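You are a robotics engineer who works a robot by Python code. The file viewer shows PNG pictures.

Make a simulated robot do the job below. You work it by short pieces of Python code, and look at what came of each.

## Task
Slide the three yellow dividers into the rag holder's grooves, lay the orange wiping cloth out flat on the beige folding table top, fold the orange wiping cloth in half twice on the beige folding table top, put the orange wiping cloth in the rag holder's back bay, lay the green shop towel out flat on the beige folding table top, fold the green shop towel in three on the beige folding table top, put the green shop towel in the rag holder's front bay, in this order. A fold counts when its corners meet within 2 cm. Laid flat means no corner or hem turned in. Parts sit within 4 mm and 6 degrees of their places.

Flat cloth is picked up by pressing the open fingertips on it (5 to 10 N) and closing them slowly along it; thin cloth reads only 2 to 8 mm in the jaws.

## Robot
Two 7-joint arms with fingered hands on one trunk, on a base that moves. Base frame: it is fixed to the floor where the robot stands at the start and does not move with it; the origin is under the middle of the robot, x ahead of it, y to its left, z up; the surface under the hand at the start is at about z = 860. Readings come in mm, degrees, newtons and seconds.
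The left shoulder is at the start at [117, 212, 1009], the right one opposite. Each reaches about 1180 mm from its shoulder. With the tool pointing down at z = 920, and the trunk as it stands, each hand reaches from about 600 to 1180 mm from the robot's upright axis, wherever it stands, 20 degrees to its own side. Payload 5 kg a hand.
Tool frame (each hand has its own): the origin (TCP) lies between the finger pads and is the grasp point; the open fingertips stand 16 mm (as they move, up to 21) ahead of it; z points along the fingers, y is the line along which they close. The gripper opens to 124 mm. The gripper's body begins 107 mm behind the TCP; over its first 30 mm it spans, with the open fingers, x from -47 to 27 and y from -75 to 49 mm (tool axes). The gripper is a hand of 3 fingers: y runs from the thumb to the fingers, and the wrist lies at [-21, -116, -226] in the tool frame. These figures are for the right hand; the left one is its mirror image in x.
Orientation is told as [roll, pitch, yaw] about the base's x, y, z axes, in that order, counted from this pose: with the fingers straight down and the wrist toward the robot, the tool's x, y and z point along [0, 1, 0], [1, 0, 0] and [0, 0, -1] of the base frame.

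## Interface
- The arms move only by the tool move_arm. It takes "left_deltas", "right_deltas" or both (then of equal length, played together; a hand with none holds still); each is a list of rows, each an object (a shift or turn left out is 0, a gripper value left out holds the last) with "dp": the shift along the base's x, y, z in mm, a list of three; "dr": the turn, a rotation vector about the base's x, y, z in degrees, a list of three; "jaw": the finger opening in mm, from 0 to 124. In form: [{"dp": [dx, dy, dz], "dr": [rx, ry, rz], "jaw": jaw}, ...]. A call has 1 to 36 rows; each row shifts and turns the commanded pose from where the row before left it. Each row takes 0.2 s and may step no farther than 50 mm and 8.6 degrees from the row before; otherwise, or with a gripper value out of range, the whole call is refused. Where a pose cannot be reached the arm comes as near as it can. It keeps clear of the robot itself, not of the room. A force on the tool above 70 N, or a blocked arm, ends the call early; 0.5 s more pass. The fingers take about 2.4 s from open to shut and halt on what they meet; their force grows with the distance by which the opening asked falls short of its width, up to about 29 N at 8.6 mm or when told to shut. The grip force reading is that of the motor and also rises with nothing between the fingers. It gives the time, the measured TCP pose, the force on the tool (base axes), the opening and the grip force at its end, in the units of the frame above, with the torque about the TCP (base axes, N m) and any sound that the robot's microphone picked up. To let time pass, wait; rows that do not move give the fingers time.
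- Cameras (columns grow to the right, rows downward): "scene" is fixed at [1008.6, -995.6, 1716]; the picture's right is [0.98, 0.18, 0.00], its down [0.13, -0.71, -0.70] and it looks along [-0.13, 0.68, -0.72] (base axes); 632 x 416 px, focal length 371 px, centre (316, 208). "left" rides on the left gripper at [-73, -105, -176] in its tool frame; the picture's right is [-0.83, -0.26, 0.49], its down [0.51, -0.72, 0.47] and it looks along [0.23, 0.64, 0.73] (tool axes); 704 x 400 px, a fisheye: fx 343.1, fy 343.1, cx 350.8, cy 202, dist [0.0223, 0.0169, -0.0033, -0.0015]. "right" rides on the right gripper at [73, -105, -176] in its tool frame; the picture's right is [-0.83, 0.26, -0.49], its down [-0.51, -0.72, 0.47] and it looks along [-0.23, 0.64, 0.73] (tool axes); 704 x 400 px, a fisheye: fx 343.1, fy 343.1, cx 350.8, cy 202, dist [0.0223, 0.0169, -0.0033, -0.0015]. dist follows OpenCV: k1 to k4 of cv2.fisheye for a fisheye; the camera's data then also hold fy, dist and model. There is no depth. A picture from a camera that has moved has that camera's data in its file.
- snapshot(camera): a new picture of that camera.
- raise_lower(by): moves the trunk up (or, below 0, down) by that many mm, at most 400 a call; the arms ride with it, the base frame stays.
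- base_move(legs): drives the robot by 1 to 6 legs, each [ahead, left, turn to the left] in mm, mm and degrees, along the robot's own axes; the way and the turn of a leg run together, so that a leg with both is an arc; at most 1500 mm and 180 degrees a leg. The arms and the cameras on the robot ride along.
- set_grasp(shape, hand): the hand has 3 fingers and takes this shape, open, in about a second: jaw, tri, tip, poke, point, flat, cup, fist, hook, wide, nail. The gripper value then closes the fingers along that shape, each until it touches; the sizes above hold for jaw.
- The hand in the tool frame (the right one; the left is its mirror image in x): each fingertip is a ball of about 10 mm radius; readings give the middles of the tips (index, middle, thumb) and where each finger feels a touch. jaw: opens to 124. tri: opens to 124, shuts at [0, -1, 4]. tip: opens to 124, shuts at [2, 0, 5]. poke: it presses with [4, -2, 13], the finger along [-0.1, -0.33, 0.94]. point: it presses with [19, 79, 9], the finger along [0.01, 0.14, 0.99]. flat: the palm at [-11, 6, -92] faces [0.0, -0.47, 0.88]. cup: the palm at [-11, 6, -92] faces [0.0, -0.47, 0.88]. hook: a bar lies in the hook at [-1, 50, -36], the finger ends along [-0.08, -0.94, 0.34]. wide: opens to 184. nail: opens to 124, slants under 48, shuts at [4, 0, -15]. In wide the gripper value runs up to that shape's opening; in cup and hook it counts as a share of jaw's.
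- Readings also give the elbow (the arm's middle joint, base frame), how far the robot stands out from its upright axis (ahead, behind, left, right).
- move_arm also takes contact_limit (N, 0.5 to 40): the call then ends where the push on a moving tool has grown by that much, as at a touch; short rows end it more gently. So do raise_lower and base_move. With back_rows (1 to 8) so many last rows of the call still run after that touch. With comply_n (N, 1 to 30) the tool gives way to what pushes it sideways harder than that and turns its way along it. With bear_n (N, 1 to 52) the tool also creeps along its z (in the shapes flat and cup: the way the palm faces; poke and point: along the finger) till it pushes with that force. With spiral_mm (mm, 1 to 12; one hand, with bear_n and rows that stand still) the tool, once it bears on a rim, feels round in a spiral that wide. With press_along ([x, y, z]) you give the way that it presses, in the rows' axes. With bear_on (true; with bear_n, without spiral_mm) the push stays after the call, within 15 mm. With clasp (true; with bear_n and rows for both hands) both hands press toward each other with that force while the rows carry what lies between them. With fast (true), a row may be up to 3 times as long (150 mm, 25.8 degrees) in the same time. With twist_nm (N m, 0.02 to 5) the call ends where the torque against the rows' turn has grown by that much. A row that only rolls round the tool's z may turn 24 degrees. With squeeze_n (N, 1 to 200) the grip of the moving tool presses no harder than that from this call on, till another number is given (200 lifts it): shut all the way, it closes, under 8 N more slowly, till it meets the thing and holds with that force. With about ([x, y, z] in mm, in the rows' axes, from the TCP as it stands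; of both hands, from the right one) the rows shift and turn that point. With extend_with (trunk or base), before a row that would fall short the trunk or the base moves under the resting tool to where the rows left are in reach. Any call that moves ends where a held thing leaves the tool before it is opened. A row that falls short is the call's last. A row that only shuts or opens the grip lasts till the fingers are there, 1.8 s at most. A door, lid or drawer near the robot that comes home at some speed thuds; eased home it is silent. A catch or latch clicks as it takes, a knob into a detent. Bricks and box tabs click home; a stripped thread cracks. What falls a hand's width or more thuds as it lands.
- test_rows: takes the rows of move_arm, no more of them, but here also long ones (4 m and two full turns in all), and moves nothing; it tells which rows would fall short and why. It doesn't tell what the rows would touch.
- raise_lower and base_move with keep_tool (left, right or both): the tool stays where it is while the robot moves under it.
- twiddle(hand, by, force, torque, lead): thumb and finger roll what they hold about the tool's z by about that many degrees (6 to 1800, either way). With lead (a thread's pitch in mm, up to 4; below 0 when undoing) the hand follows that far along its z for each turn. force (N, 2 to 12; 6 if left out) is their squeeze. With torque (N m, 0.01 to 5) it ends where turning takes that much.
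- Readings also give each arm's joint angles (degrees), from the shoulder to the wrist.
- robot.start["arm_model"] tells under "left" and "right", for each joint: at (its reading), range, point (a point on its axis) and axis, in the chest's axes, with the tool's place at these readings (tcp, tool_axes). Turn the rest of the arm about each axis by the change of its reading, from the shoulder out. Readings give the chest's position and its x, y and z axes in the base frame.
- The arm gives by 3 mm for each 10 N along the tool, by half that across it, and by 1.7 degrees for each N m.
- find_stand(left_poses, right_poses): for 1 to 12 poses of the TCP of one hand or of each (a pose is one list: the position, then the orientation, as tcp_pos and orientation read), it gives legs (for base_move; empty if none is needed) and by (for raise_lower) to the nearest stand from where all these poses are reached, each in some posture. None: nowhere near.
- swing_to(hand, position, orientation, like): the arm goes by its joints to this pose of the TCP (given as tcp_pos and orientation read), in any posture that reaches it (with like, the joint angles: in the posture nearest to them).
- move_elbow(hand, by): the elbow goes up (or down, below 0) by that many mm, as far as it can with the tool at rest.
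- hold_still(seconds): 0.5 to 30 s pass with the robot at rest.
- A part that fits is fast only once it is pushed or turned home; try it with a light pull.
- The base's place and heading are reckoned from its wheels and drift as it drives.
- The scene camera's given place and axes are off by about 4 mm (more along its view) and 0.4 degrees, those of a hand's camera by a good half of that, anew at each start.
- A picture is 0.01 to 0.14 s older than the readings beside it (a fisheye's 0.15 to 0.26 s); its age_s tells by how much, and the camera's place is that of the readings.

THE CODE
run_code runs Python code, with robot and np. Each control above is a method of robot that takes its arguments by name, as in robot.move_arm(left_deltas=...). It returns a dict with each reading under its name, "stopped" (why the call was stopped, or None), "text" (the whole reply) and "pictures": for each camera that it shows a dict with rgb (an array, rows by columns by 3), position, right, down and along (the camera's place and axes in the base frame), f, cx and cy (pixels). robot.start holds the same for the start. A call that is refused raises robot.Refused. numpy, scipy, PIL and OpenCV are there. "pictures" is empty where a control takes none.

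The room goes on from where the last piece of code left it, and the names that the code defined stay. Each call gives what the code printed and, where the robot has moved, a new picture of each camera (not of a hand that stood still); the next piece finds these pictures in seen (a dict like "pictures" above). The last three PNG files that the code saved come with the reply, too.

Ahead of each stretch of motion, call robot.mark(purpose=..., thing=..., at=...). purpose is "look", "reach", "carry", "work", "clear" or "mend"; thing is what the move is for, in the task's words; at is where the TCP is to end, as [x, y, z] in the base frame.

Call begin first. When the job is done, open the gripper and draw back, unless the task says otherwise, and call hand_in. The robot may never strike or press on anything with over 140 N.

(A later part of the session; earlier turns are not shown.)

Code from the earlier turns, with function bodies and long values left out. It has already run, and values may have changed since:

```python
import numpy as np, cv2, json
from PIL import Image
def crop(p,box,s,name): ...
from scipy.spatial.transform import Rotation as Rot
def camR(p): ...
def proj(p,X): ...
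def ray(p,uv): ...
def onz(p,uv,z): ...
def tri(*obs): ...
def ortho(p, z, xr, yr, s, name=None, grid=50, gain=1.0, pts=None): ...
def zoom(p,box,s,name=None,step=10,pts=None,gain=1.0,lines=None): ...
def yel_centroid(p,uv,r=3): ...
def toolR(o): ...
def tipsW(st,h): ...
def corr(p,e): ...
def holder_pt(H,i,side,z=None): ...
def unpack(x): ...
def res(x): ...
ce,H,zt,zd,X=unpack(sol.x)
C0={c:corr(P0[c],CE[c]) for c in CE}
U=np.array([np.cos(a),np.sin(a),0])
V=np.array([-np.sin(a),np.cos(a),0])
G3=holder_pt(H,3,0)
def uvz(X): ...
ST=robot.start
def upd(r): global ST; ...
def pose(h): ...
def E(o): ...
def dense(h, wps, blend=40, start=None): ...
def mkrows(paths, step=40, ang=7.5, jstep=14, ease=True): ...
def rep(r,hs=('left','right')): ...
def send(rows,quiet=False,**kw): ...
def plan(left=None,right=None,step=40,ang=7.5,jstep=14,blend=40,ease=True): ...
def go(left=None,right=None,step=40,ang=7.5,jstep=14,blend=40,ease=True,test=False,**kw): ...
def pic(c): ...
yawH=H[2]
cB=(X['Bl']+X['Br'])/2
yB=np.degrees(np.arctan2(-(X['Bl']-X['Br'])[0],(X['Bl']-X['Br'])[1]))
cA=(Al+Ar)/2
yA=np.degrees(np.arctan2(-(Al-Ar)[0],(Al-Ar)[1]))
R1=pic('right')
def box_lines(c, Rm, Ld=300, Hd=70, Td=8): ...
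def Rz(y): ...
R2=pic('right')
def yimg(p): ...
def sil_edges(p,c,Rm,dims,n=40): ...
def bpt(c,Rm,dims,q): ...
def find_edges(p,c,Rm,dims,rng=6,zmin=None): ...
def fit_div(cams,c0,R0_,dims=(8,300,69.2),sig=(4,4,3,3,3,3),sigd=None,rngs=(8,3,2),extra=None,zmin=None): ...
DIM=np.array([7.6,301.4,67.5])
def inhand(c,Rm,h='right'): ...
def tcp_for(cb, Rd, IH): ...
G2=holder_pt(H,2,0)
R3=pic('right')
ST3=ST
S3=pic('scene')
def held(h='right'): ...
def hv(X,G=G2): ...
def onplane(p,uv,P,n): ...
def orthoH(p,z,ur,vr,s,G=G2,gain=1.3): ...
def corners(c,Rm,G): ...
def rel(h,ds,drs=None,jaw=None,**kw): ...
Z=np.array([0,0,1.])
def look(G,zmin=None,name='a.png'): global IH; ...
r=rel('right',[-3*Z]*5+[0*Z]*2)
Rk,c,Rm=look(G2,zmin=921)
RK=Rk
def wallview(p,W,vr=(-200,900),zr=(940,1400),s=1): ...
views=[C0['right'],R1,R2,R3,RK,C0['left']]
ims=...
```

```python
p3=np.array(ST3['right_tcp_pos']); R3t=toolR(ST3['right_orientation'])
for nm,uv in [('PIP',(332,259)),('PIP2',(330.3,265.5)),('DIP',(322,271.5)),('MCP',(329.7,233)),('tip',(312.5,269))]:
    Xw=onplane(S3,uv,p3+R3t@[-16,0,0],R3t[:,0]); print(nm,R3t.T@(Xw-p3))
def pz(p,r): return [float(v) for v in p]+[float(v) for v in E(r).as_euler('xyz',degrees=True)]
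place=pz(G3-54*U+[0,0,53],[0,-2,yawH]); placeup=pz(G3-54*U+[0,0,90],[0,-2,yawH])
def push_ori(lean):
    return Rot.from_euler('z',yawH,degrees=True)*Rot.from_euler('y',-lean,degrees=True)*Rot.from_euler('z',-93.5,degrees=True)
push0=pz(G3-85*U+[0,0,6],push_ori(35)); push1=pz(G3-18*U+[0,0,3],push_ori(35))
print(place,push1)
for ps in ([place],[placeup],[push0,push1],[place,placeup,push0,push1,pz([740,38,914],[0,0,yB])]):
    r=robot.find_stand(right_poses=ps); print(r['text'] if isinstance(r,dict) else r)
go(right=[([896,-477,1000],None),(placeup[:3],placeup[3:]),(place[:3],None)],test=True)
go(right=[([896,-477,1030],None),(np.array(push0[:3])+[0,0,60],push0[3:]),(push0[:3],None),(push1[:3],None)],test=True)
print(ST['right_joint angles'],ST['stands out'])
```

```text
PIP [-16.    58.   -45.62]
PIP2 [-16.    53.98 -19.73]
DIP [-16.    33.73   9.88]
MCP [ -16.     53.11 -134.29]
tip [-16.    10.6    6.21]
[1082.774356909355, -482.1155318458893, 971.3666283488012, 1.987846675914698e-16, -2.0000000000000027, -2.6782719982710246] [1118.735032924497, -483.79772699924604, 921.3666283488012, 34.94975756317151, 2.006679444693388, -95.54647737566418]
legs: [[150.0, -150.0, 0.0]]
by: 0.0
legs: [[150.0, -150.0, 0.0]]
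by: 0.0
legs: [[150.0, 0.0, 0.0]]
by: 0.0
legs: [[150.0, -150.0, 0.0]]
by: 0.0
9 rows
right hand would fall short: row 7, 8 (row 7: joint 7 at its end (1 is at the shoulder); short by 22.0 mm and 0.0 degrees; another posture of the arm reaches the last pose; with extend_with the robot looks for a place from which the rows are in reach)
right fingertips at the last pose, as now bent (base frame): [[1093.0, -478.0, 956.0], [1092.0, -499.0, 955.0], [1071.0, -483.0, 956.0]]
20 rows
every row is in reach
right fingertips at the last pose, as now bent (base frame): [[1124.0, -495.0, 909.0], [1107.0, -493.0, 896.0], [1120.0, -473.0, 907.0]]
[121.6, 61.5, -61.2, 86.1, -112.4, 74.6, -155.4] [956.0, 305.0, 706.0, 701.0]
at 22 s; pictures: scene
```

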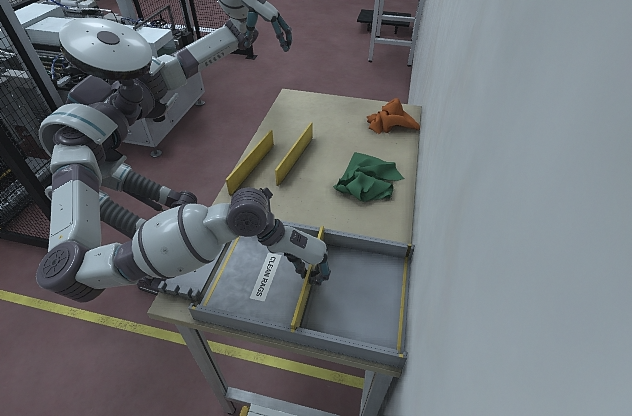

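```python
cA2,RmA,_,_=fit_div([C0['right'],C0['left'],C0['scene']],cA+[0,0,.5],Rz(yA),dims=DIM,sig=(4,4,.7,.05,.05,3),rngs=(5,3,2))
yA2=Rot.from_matrix(RmA).as_euler('xyz',degrees=True)[2]
robot.mark(purpose='clear',thing='yellow divider',at=[896,-477,990])
r=rel('right',[5*Z,5*Z,0*Z,0*Z],jaw=[0,10,24,30],quiet=True)
robot.mark(purpose='reach',thing='yellow divider',at=[float(cA2[0]),float(cA2[1]),914])
p,_=pose('right')
w=[(p+[0,0,75],None,40),([cA2[0],cA2[1]-3,1000],[0,0,yA2],44),([cA2[0],cA2[1]-3,960],None,40)]
go(right=w,test=True)
r=go(right=w,blend=45)
Rk=pic('right')
cA3,RmA3,_,_=fit_div([Rk],cA2,RmA,dims=DIM,sig=(4,4,.7,.05,.05,3))
zoom(Rk,(0,60,600,400),2.5,'a.png',lines=[proj(Rk,l) for l in box_lines(cA3,RmA3,DIM[1],DIM[2],DIM[0])],step=50,gain=1.2)
```

```text
edges [27, 73, 57] rms 0.26 c [601.79 -36.25 930.67] rpy [ -0.    -0.06 -12.63] dims [  7.6 301.4  67.5] sd [0.09 0.22 0.29 0.05 0.08 0.06]
17 rows
every row is in reach
right fingertips at the last pose, as now bent (base frame): [[625.0, -36.0, 955.0], [621.0, -60.0, 955.0], [576.0, -33.0, 957.0]]
right [599.3, -36.6, 960.6] [0.0, 0.0, -12.6] F [-0.4, -1.2, -0.1] T [0.01, 0.0, -0.02] w 40.0 g 0.1
  | right joints allow a turn about the tool's z of: [270.0, -80.0]
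edges [0] rms 0.0 c [601.79 -36.25 930.67] rpy [ -0.    -0.06 -12.63] dims [  7.6 301.4  67.5] sd [4.   4.   0.7  0.05 0.05 3.  ]
at 28 s; pictures: scene, right, a.png
```

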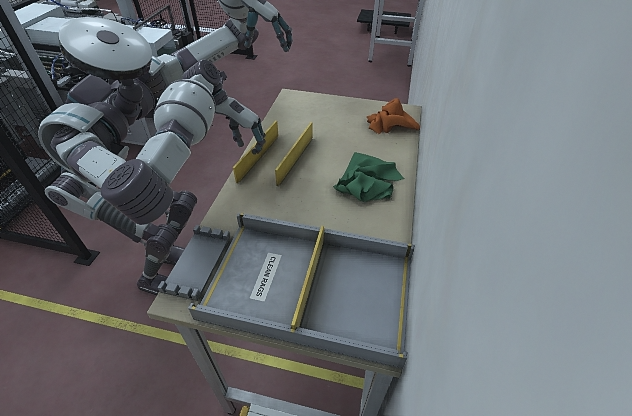

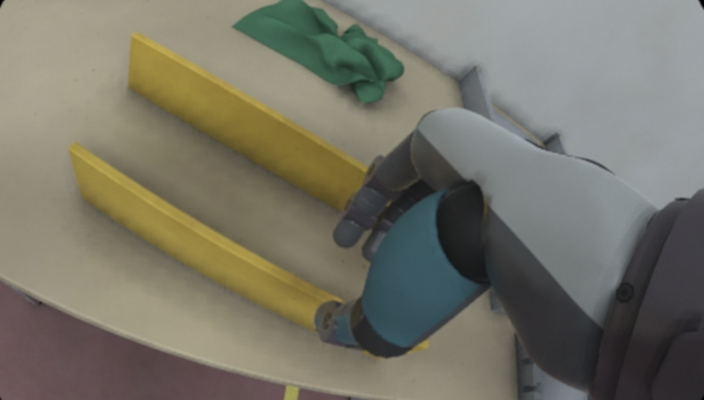

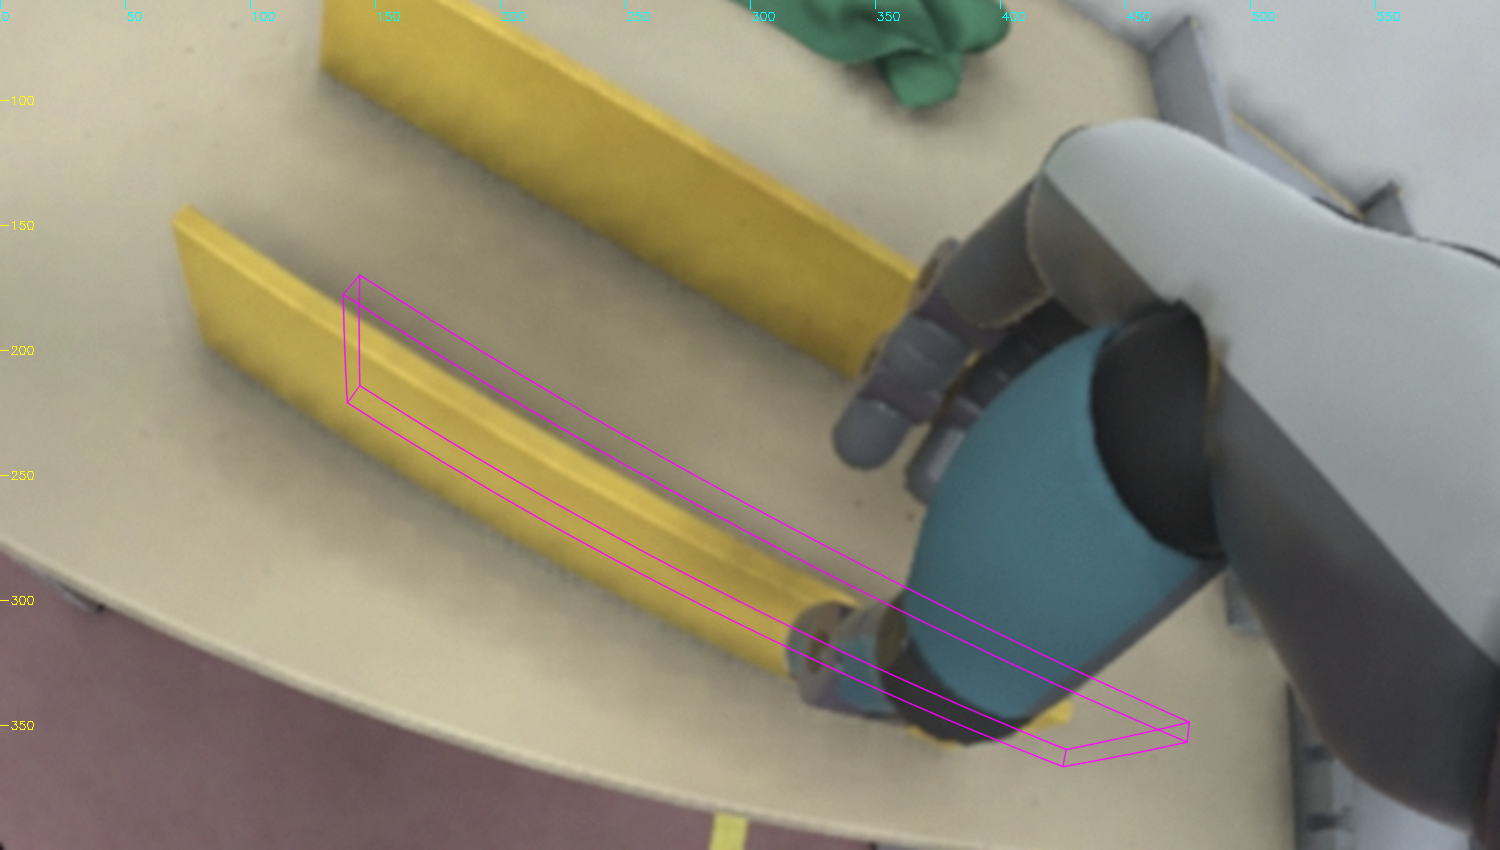

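```python
print(ST['right_elbow'],ST['right_joint angles'],ST['chest position']); print(ST['text'][-300:])
Sk=pic('scene')
l=onz(Rk,(73,145.5),930.7); print(l, onz(Sk,(233.5,167),930.7), onz(Sk,(277.5,121),930.7))
rr=onz(Rk,(428,345),930.7); print(rr)
d=l-rr; y0=np.degrees(np.arctan2(-d[0],d[1]))
cA3,RmA3,_,_=fit_div([Rk,Sk],l-d/np.linalg.norm(d)*150.7,Rz(y0),dims=DIM,sig=(4,4,.7,.05,.05,3))
cB2,RmB2,_,_=fit_div([Rk,Sk],cB,Rz(yB),dims=DIM,sig=(4,4,.7,.05,.05,3))
zoom(Rk,(0,0,600,400),2.5,'a.png',lines=[proj(Rk,l) for l in box_lines(cA3,RmA3,DIM[1],DIM[2],DIM[0])+box_lines(cB2,RmB2,DIM[1],DIM[2],DIM[0])],step=50,gain=1.2)
zoom(Sk,(30,0,330,330),4,'b.png',gain=1.4,step=50)
```

```text
[499.9, -469.7, 1129.5] [146.8, 37.0, -80.5, 131.6, -103.0, 105.9, -77.5] [102.4, -0.2, 1021.7]
llow a turn about the tool's z of: [270.0, -80.0]
trunk travel left (down, up): [-198.0, 366.0]
robot x, y, heading: [-1.3, 0.6, -0.1]
stands out: [686.0, 304.0, 705.0, 552.0]
chest position: [102.4, -0.2, 1021.7]
chest axes: [[0.7658, 0.0, -0.6431], [0.0001, 1.0, 0.0001], [0.6431, -0.0001, 0.7658]]
[635.97 165.32 930.7 ] [ 569.39 -120.76  930.7 ] [641.46 168.51 930.7 ]
[ 570.19 -126.99  930.7 ]
edges [76, 66] rms 0.32 c [603.31  19.4  930.1 ] rpy [ -0.01  -0.05 -12.6 ] dims [  7.6 301.4  67.5] sd [0.13 0.23 0.26 0.05 0.07 0.05]
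edges [82, 94] rms 0.15 c [739.41  40.01 929.92] rpy [  0.    -0.02 -11.39] dims [  7.6 301.4  67.5] sd [0.31 0.35 0.31 0.05 0.05 0.07]
at 28 s; pictures: a.png, b.png
```

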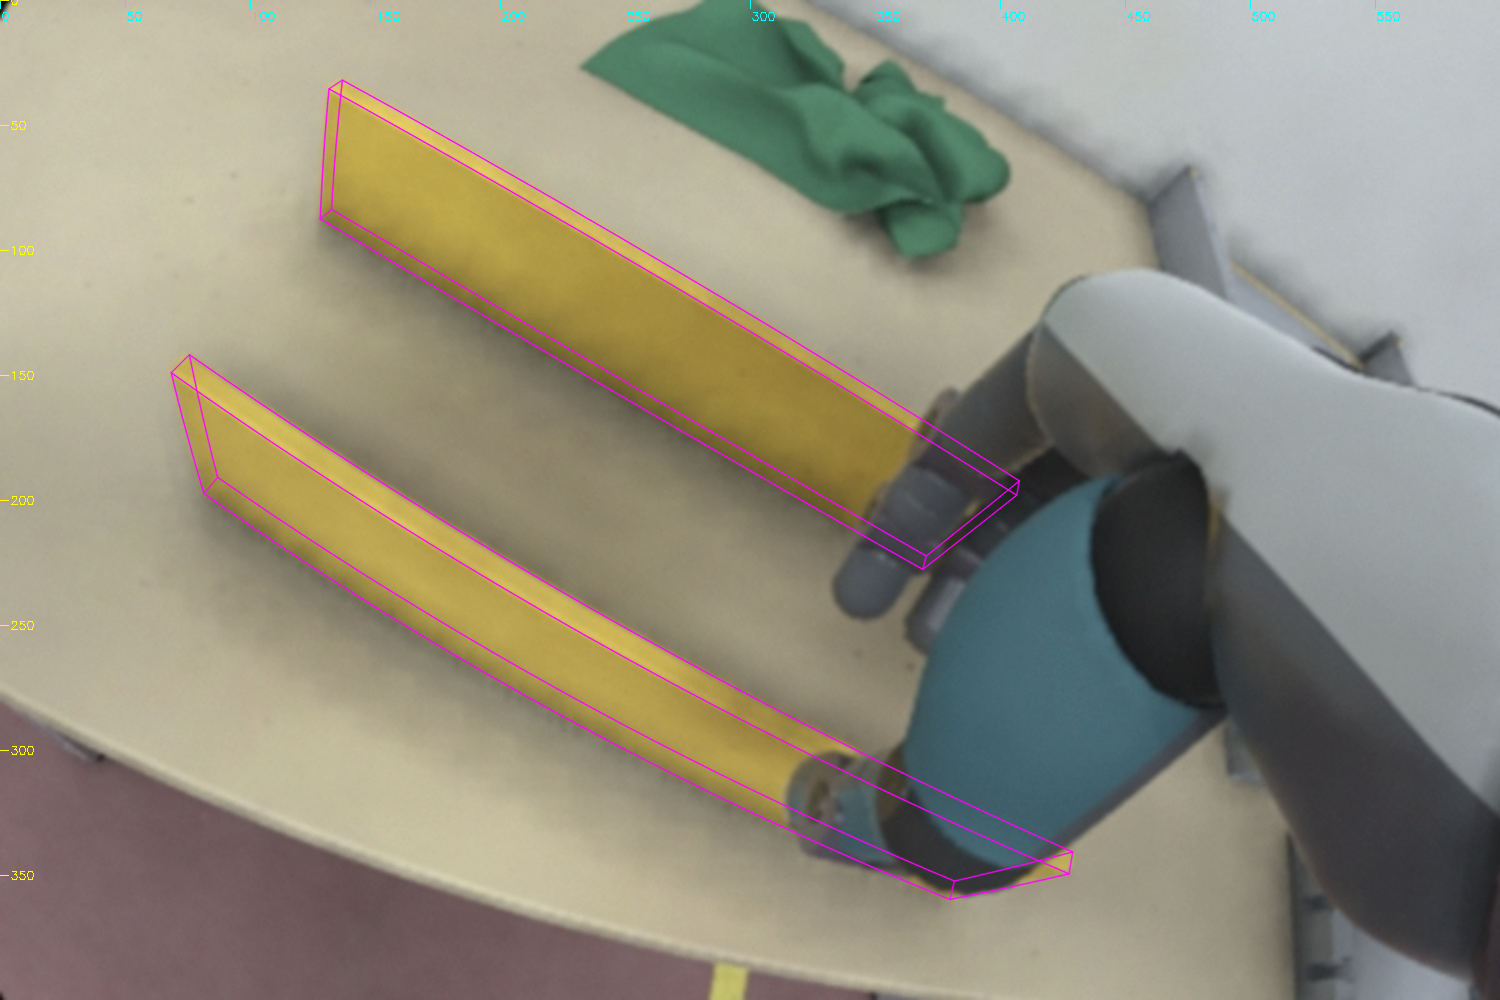

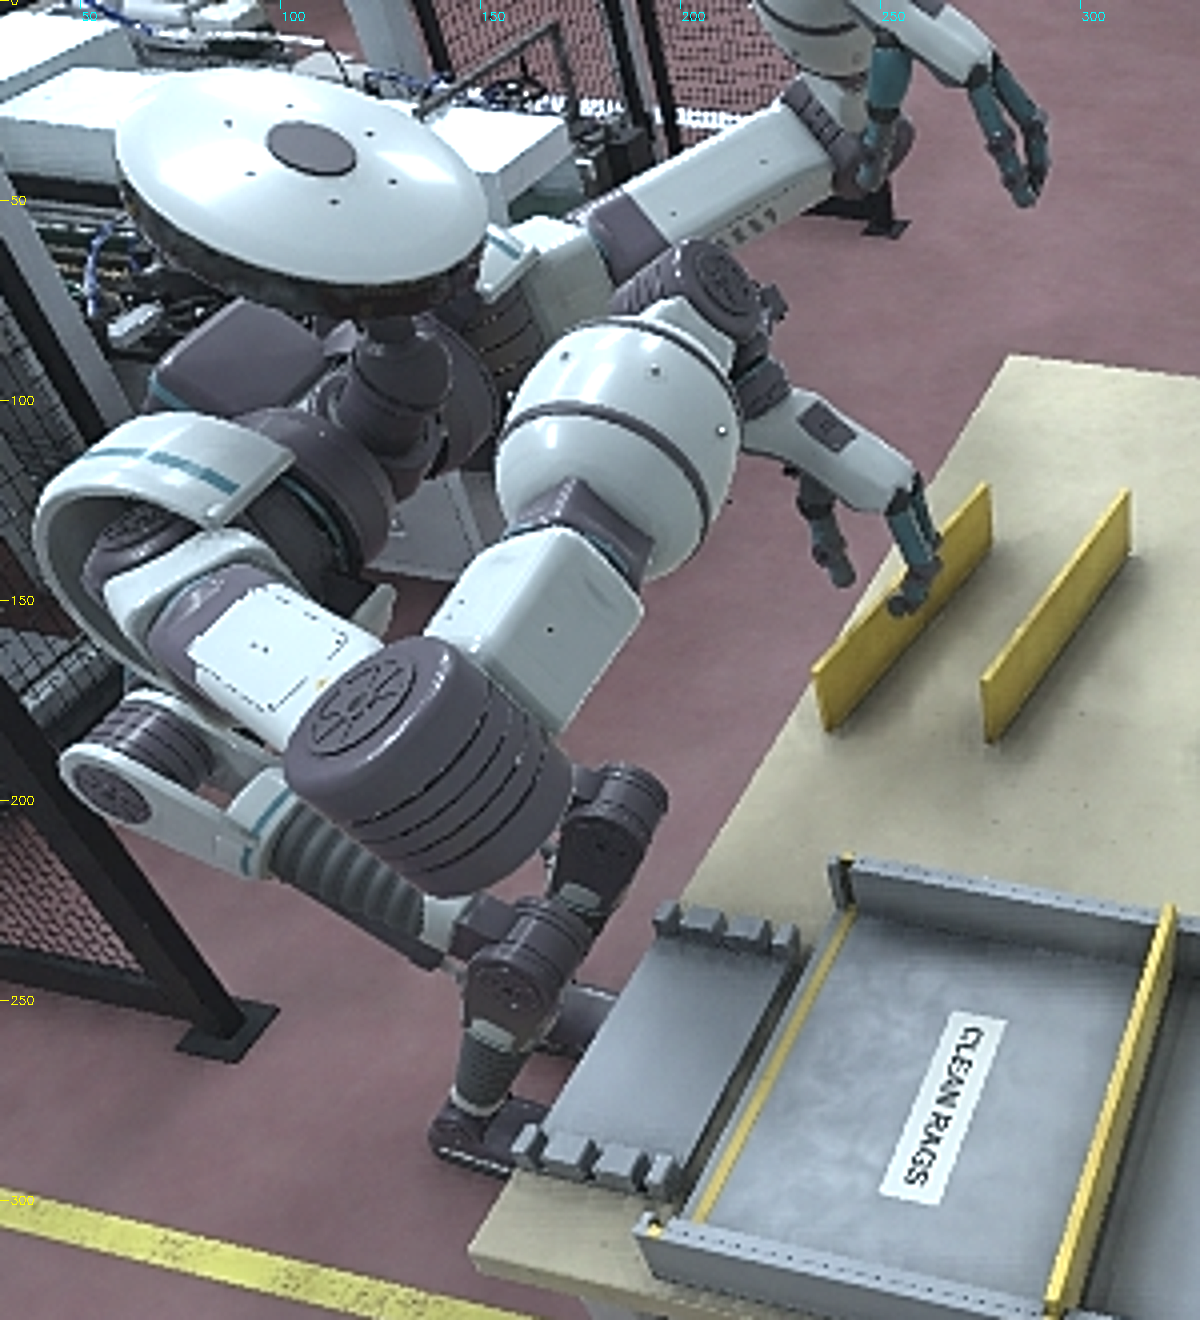

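```python
yA3=Rot.from_matrix(RmA3).as_euler('xyz',degrees=True)[2]
robot.mark(purpose='reach',thing='yellow divider',at=[float(cA3[0]),float(cA3[1]),914])
r=go(right=[([cA3[0],cA3[1],958],[0,0,yA3],40),([cA3[0],cA3[1],914],None,30)],step=22,blend=15)
Rk=pic('right')
cA4,RmA4,_,ed=fit_div([Rk],cA3,RmA3,dims=DIM,sig=(4,4,.7,.05,.05,3))
if len(ed[0][1])>40 and np.linalg.norm(cA4-cA3)<5:
    r=send({'right_deltas':[{'jaw':0}]},squeeze_n=14)
    print(r['right_fingertips'],r.get('right_touch'))
    Rk=pic('right')
    cA4,RmA4,_,ed=fit_div([Rk],cA4,RmA4,dims=DIM,sig=(4,4,.7,.3,2,3))
    IH=inhand(cA4,RmA4); print(IH[0],IH[1].as_euler('xyz',degrees=True))
```

```text
right [604.5, 20.2, 912.3] [-0.2, -0.1, -12.5] F [0.4, 0.2, 0.3] T [0.01, 0.0, 0.02] w 29.3 g 0.0
  | right joints allow a turn about the tool's z of: [270.0, -80.0]
edges [79] rms 0.49 c [604.22  27.74 928.32] rpy [ -0.01  -0.07 -12.59] dims [  7.6 301.4  67.5] sd [0.12 0.19 0.22 0.05 0.05 0.04]
at 29 s; pictures: scene, right
```

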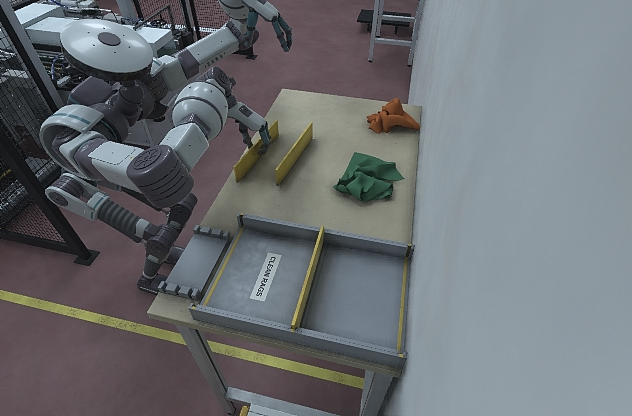

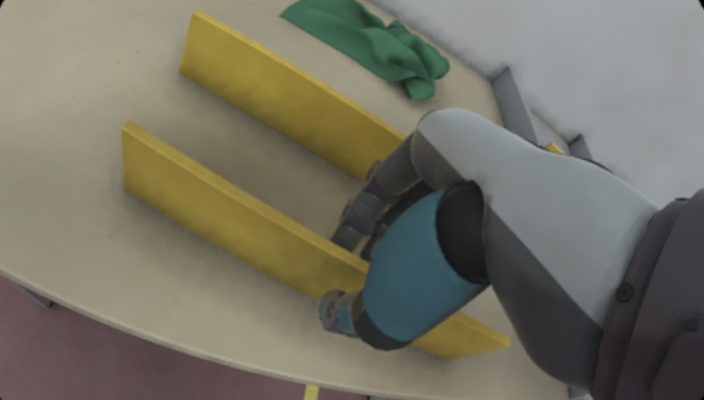

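```python
r=robot.snapshot(camera='right'); print(r['pictures']['right']['position'],r['pictures']['right']['age_s'], Rk['position'],Rk['age_s'])
Rk=pic('right'); Sk=pic('scene')
print('A hand'); cA4,RmA4,_,ed=fit_div([Rk],cA3,RmA3,dims=DIM,sig=(4,6,.7,.05,.05,3))
print('A scene'); _=fit_div([Sk],cA3,RmA3,dims=DIM,sig=(4,6,.3,.05,.05,3))
print('B hand'); _=fit_div([Rk],cB2,RmB2,dims=DIM,sig=(4,6,.7,.05,.05,3))
print('B scene'); _=fit_div([Sk],cB2,RmB2,dims=DIM,sig=(4,6,.3,.05,.05,3))
print(ST['right_joint angles'],ST['robot x, y, heading'],ST['chest position'])
zoom(Sk,(200,80,330,210),8,'b.png',gain=1.4,pts=proj(Sk,tipsW(ST,'right')))
```

```text
[ 517.9  111.8 1087.5] 0.175 [ 516.6   111.52 1090.09] 0.175
A hand
edges [78] rms 0.44 c [604.21  27.75 928.35] rpy [ -0.01  -0.07 -12.59] dims [  7.6 301.4  67.5] sd [0.12 0.19 0.22 0.05 0.05 0.04]
A scene
edges [52] rms 0.19 c [603.14  26.28 930.12] rpy [ -0.01  -0.05 -12.44] dims [  7.6 301.4  67.5] sd [1.1  2.57 0.3  0.05 0.05 0.44]
B hand
edges [67] rms 0.23 c [739.61  38.57 928.74] rpy [ -0.    -0.03 -11.37] dims [  7.6 301.4  67.5] sd [0.52 0.33 0.41 0.05 0.05 0.11]
B scene
edges [93] rms 0.08 c [738.91  40.   929.91] rpy [  0.    -0.02 -11.19] dims [  7.6 301.4  67.5] sd [0.7  2.68 0.3  0.05 0.05 0.38]
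[147.8, 29.6, -87.5, 129.8, -105.6, 102.7, -70.7] [-1.3, 0.7, -0.1] [103.9, 0.8, 1018.5]
at 29 s; pictures: b.png
```

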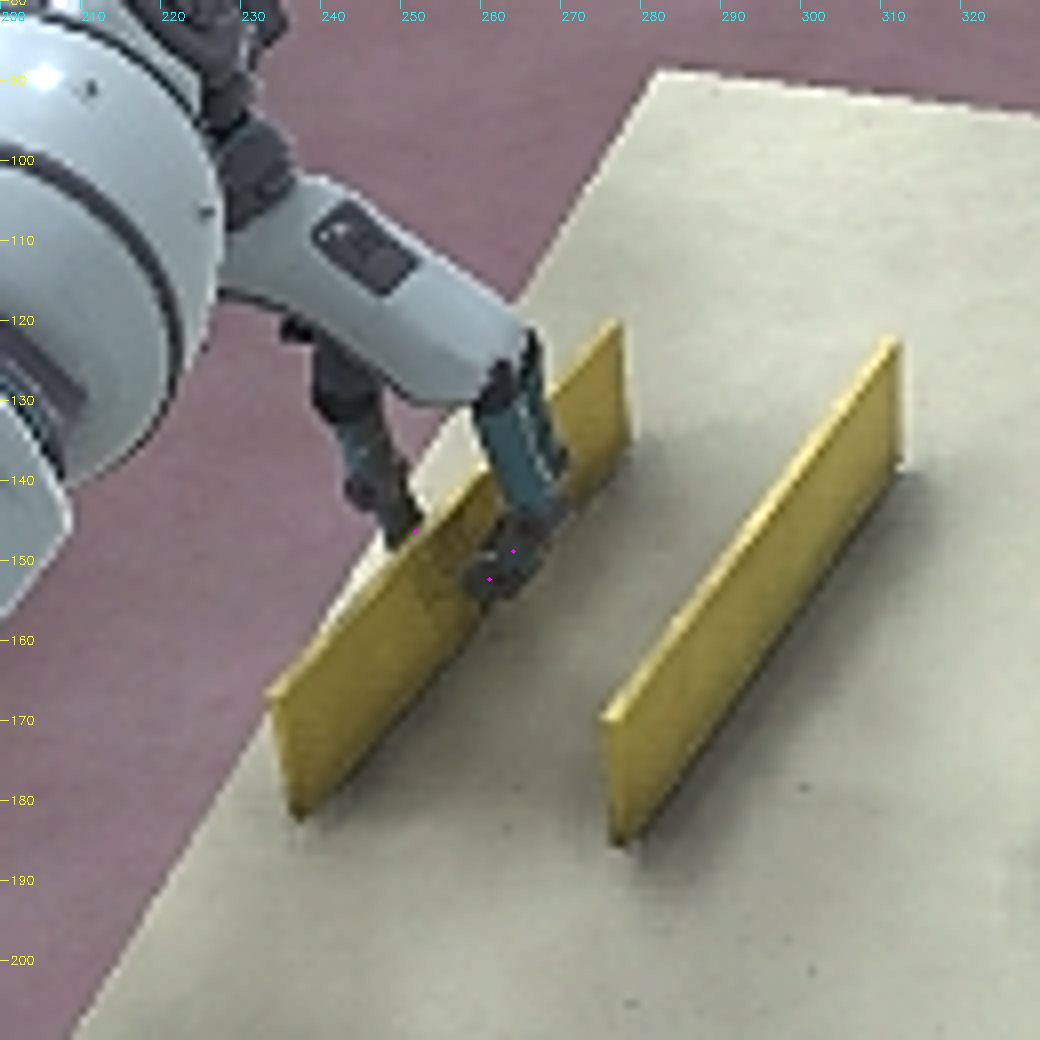

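```python
p,_=pose('right')
d=np.array([cA4[0]-p[0],cA4[1]-p[1],0])
r=rel('right',[d/2,d/2,0*Z],jaw=[26,22,0],squeeze_n=14)
print(r['right_fingertips'],r.get('right_touch'))
Rk=pic('right')
cA5,RmA5,_,ed=fit_div([Rk],cA4,RmA4,dims=DIM,sig=(4,4,1.5,.3,2,3))
IH=inhand(cA5,RmA5); print(IH[0],IH[1].as_euler('xyz',degrees=True))
```

```text
right [604.3, 25.5, 912.6] [-0.2, -0.1, -12.5] F [0.8, 0.0, 0.1] T [0.01, -0.02, -0.02] w 3.4 g 14.0
  | right joints allow a turn about the tool's z of: [270.0, -80.0]
[[8.2, 9.6, 4.4], [-16.0, 11.0, 5.6], [-0.3, -13.3, 3.1]] [[8.1, 2.5, 4.7], [-14.4, 3.5, 4.6], [0.1, -5.2, 2.6]]
edges [82] rms 0.31 c [603.32  30.28 928.35] rpy [ -0.     0.48 -12.59] dims [  7.6 301.4  67.5] sd [0.21 0.44 0.31 0.19 0.12 0.11]
[-1.96  4.4  15.77] [ 0.2   0.58 -0.09]
at 32 s; pictures: scene, right
```

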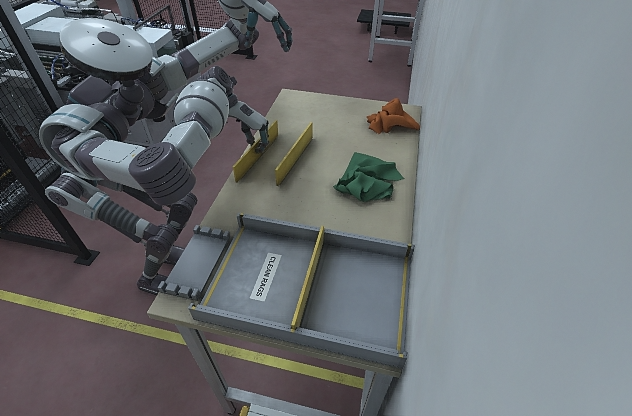

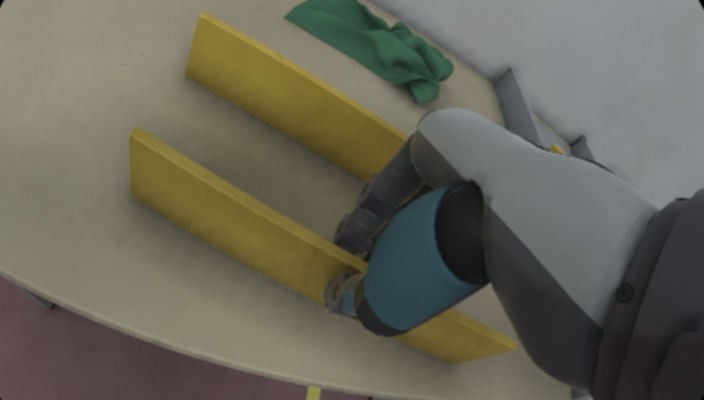

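```python
G1=holder_pt(H,1,0)
pt,rt=tcp_for(G1+[0,0,7],[0,0,yawH],IH); print(pt,rt.as_euler('xyz',degrees=True))
robot.mark(purpose='carry',thing='yellow divider',at=[float(pt[0]),float(pt[1]),921])
p,_=pose('right')
r=go(right=[(p+[0,0,90],None),([pt[0],pt[1],p[2]+90],rt),(pt,None)],blend=35,step=38)
Rk,c,Rm=look(G1)
```

```text
[ 653.59 -466.49  977.13] [-0.2  -0.58 -2.59]
right [654.3, -468.1, 978.1] [-0.2, -0.5, -2.8] F [0.3, 0.3, -1.4] T [-0.03, -0.03, 0.02] w 2.5 g 13.9
  | right joints allow a turn about the tool's z of: [70.0, -20.0]
edges [59] rms 0.78 c [ 650.33 -463.59  998.42] rpy [-1.27  1.26 -3.5 ] dims [  7.6 301.4  67.5] sd [0.41 0.69 0.48 0.32 0.21 0.17]
bottom L [ -0.7  147.47 927.62] R [  -4.86 -153.83  934.3 ] mid [ -2.78  -3.18 930.96] tilt 1.26
[[8.2, 9.6, 4.4], [-14.8, 10.3, 5.4], [-0.3, -13.3, 3.1]]
at 36 s; pictures: scene, right, a.png
```

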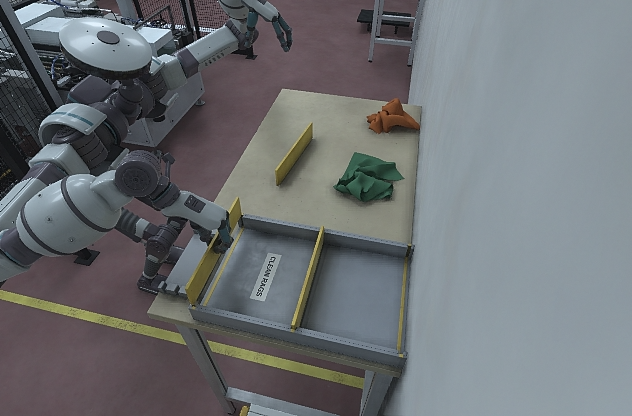

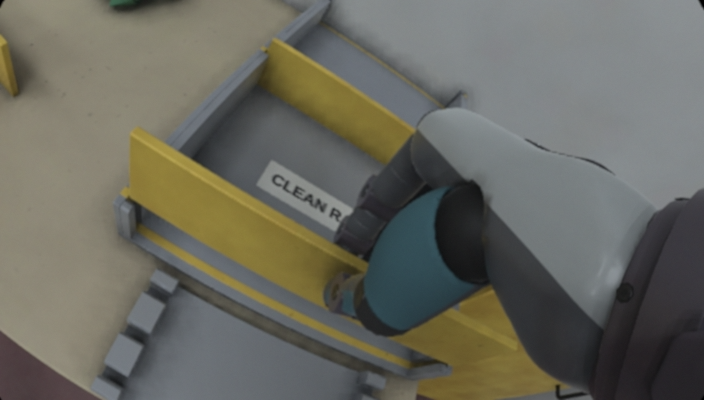

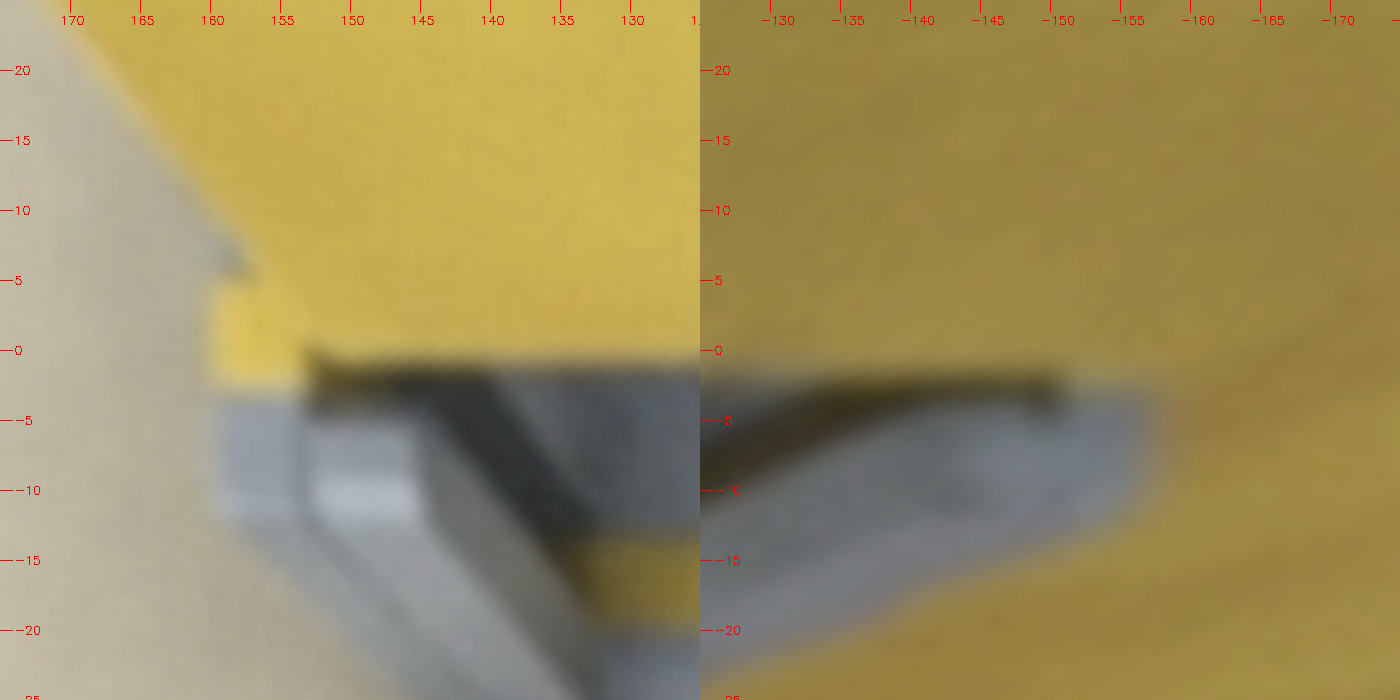

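```python
IHA=inhand(cA5,RmA5) if False else (np.array([-1.96,4.4,15.77]),E([0.2,0.58,-0.09]))
IH=IHA
Rk=pic('right'); Sk=pic('scene')
c,Rm,dm,ed=fit_div([Rk,Sk],*held(),dims=DIM,sig=(.7,.7,.7,.5,.7,2),rngs=(3,2,2))
corners(c,Rm,G1)
zoom(Rk,(100,100,560,400),3.3,'a.png',lines=[proj(Rk,l) for l in box_lines(c,Rm,DIM[1],DIM[2],DIM[0])],pts=[e[1] for e in ed[0][1]],step=50,gain=1.2)
zoom(Rk,(390,290,540,400),9,'b.png',gain=1.5)
```

```text
edges [59, 62] rms 0.36 c [ 652.41 -463.43  994.92] rpy [-0.36  1.74 -3.08] dims [  7.6 301.4  67.5] sd [0.3  0.4  0.44 0.22 0.15 0.11]
bottom L [ -0.21 148.84 926.5 ] R [  -2.28 -152.55  928.4 ] mid [ -1.25  -1.85 927.45] tilt 1.74
at 36 s; pictures: a.png, b.png
```

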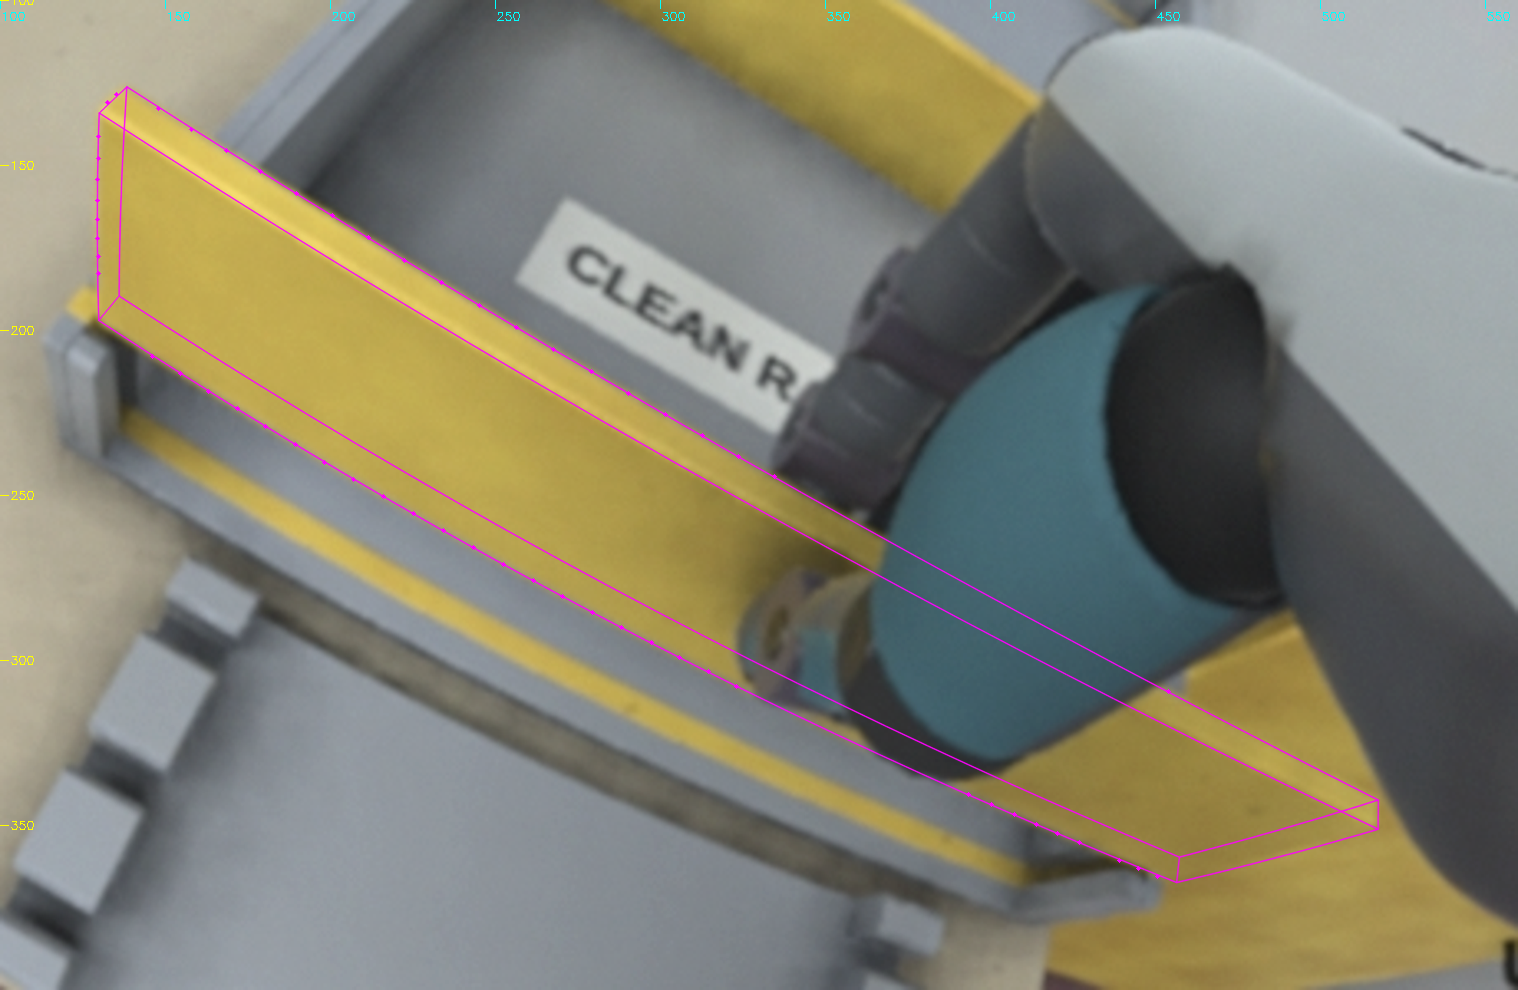

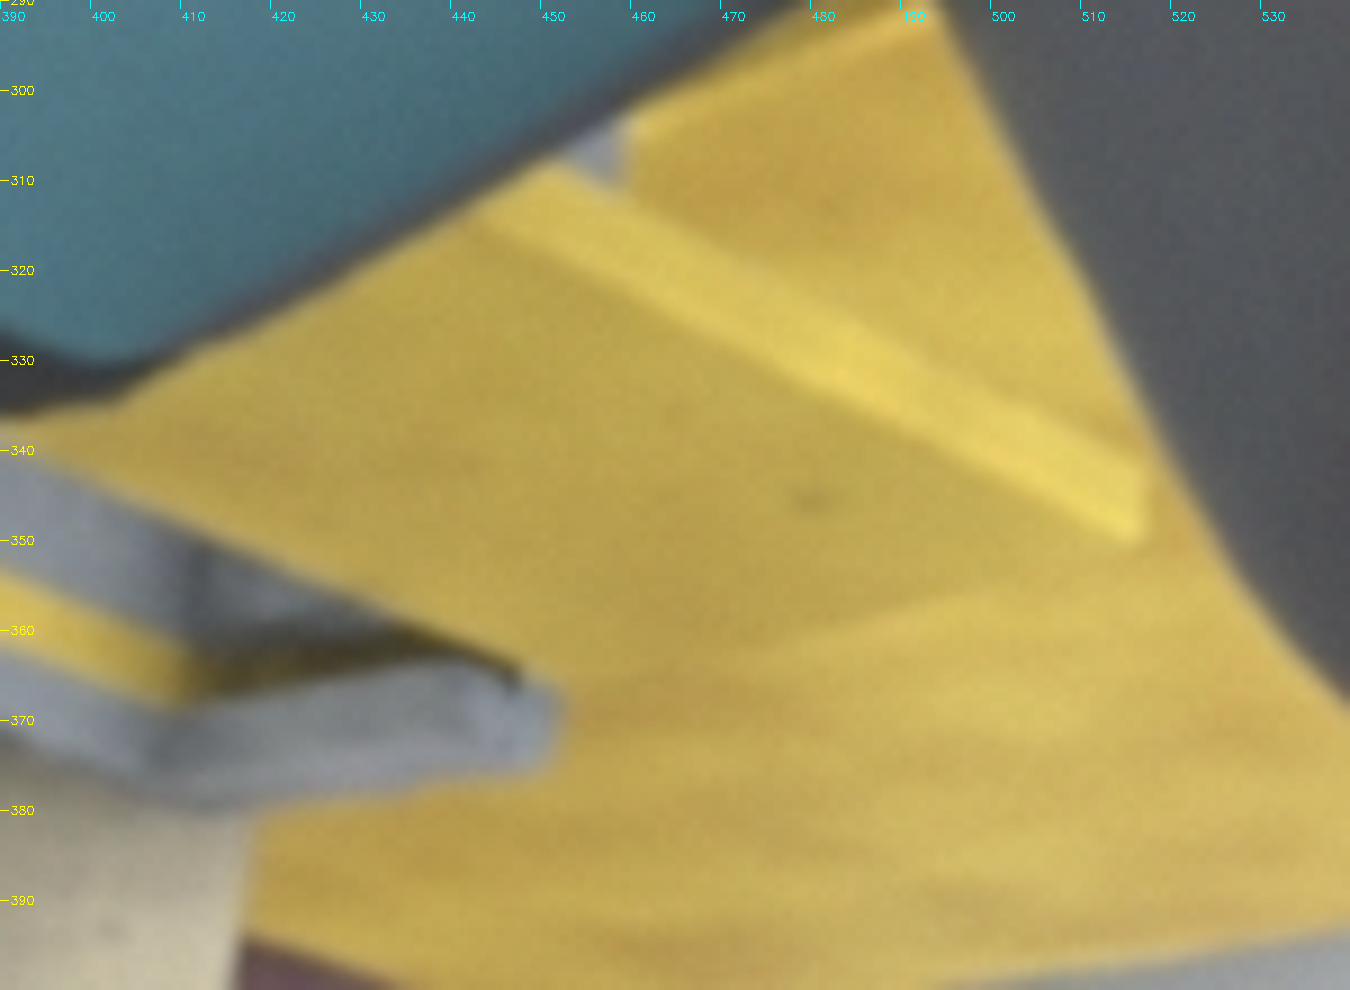

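```python
IH=inhand(c,Rm)
G1b=G1+1.3*U+1.0*V
pt,rt=tcp_for(G1b+[0,0,3],[0,0,yawH+.1],IH); print(pt,rt.as_euler('xyz',degrees=True))
r=go(right=[(pt,rt)],step=3,ang=1)
def look(G,zmin=None,name='a.png',rngs=(6,3,2),sig=(.7,.7,.7,.5,.7,2)):
    global IH
    Rk=pic('right'); Sk=pic('scene')
    c,Rm,dm,ed=fit_div([Rk,Sk],*held(),dims=DIM,sig=sig,rngs=rngs,zmin=zmin)
    corners(c,Rm,G); IH=inhand(c,Rm); print(ST['right_fingertips'])
    Image.fromarray(np.hstack([orthoH(Rk,918.4,(-25,25),(125,175),14,G),orthoH(Rk,918.4,(-25,25),(-175,-125),14,G)])).save(name)
    return Rk,c,Rm
Rk,c,Rm=look(G1b,rngs=(3,2,2))
```

```text
[ 655.47 -465.58  972.09] [ 0.15 -2.24 -2.31]
right [653.5, -463.8, 972.2] [0.1, -2.2, -2.3] F [0.4, 0.3, -1.8] T [-0.02, -0.01, 0.03] w 2.5 g 13.7
  | right joints allow a turn about the tool's z of: [60.0, -20.0]
edges [55, 61] rms 0.33 c [ 651.4  -460.46  988.24] rpy [-0.04  0.46 -2.61] dims [  7.6 301.4  67.5] sd [0.33 0.45 0.44 0.22 0.16 0.13]
bottom L [ -2.36 151.13 920.64] R [  -2.02 -150.27  920.84] mid [ -2.19   0.43 920.74] tilt 0.46
[[8.2, 9.6, 4.4], [-14.8, 10.3, 5.4], [-0.3, -13.3, 3.1]]
at 37 s; pictures: scene, right, a.png
```

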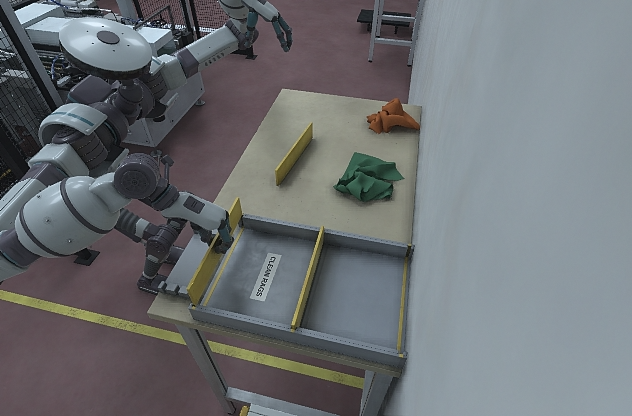

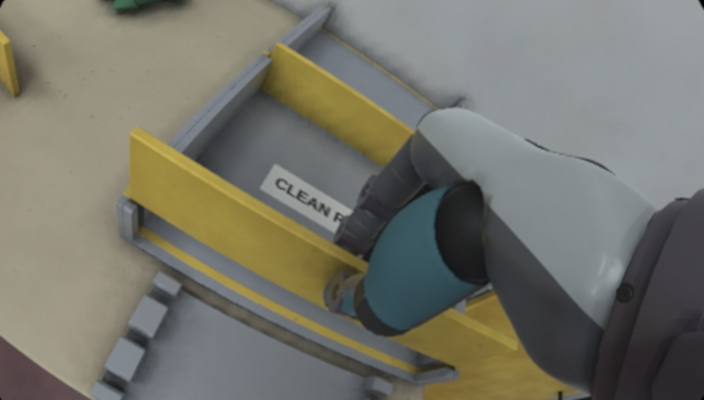

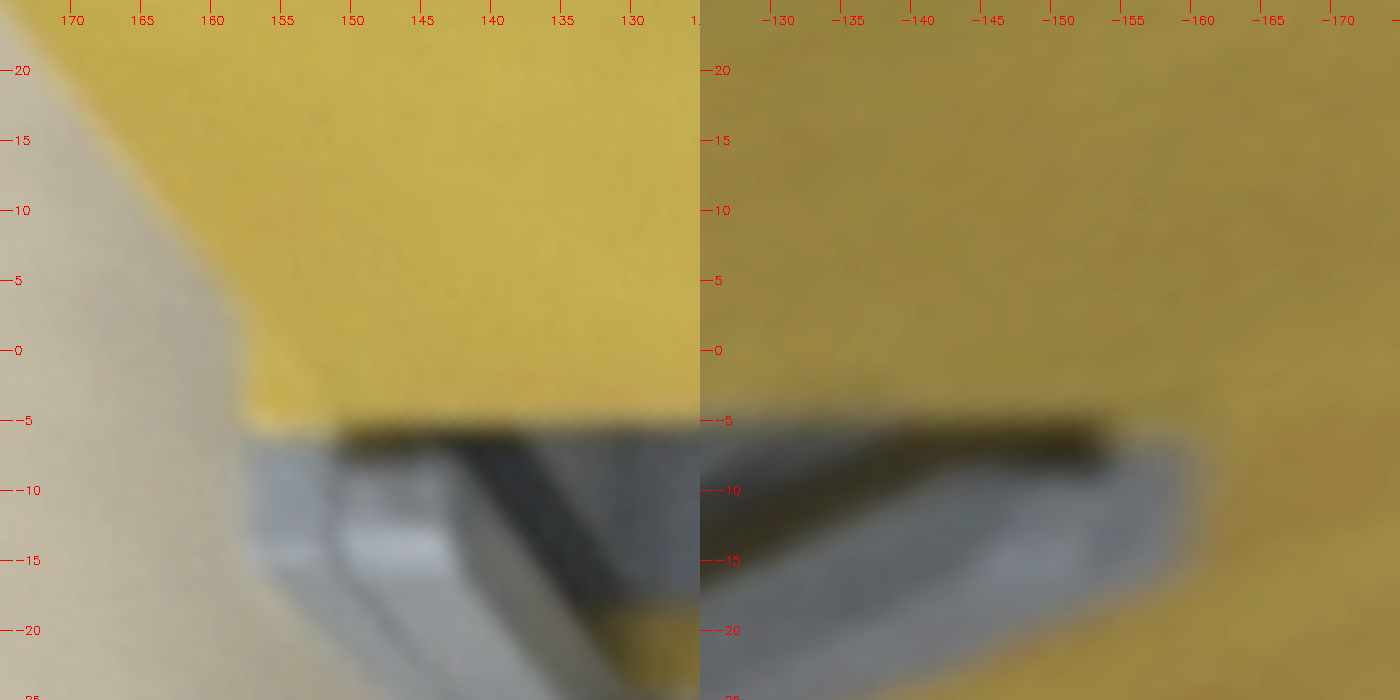

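```python
robot.mark(purpose='work',thing='yellow divider',at=[654,-466,921])
r=rel('right',[-2.0*V-0.3*Z]+[-2*Z]*4+[-5*Z]*2,contact_limit=5)
if not r['stopped']:
    r=rel('right',[-5*Z]*5+[-3*Z]*6,contact_limit=10)
Rk,c,Rm=look(G1b,rngs=(3,2,2),zmin=921)
zoom(Rk,(100,100,560,400),3.3,'b.png',step=50,gain=1.2)
```

```text
right [653.5, -467.2, 953.4] [0.1, -2.2, -2.3] F [0.4, 0.7, -1.0] T [0.01, -0.02, -0.02] w 2.6 g 14.5
  | right joints allow a turn about the tool's z of: [80.0, -20.0]
STOPPED: stopped in row 11 (right hand): the force on the tool changed by as much as was asked; the commanded pose now lies on the row's line, as far along as the tool got
right [654.1, -465.0, 920.4] [0.1, -2.2, -2.3] F [-0.4, 0.3, 0.1] T [-0.01, 0.02, -0.01] w 2.6 g 14.0
  | right joints allow a turn about the tool's z of: [90.0, -20.0] / stopped in row 11 (right hand): the force on the tool changed by as much as was asked; the commanded pose now lies on the row's line, as far along as the tool got
edges [28, 23] rms 0.37 c [ 651.2  -462.16  936.18] rpy [-0.22  0.43 -2.86] dims [  7.6 301.4  67.5] sd [0.37 0.56 0.5  0.32 0.7  0.23]
bottom L [ -1.78 149.21 868.1 ] R [  -2.75 -152.18  869.26] mid [ -2.27  -1.49 868.68] tilt 0.43
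[[8.2, 9.6, 4.4], [-14.8, 10.3, 5.4], [-0.3, -13.3, 3.1]]
at 41 s; pictures: scene, right, a.png, b.png
```

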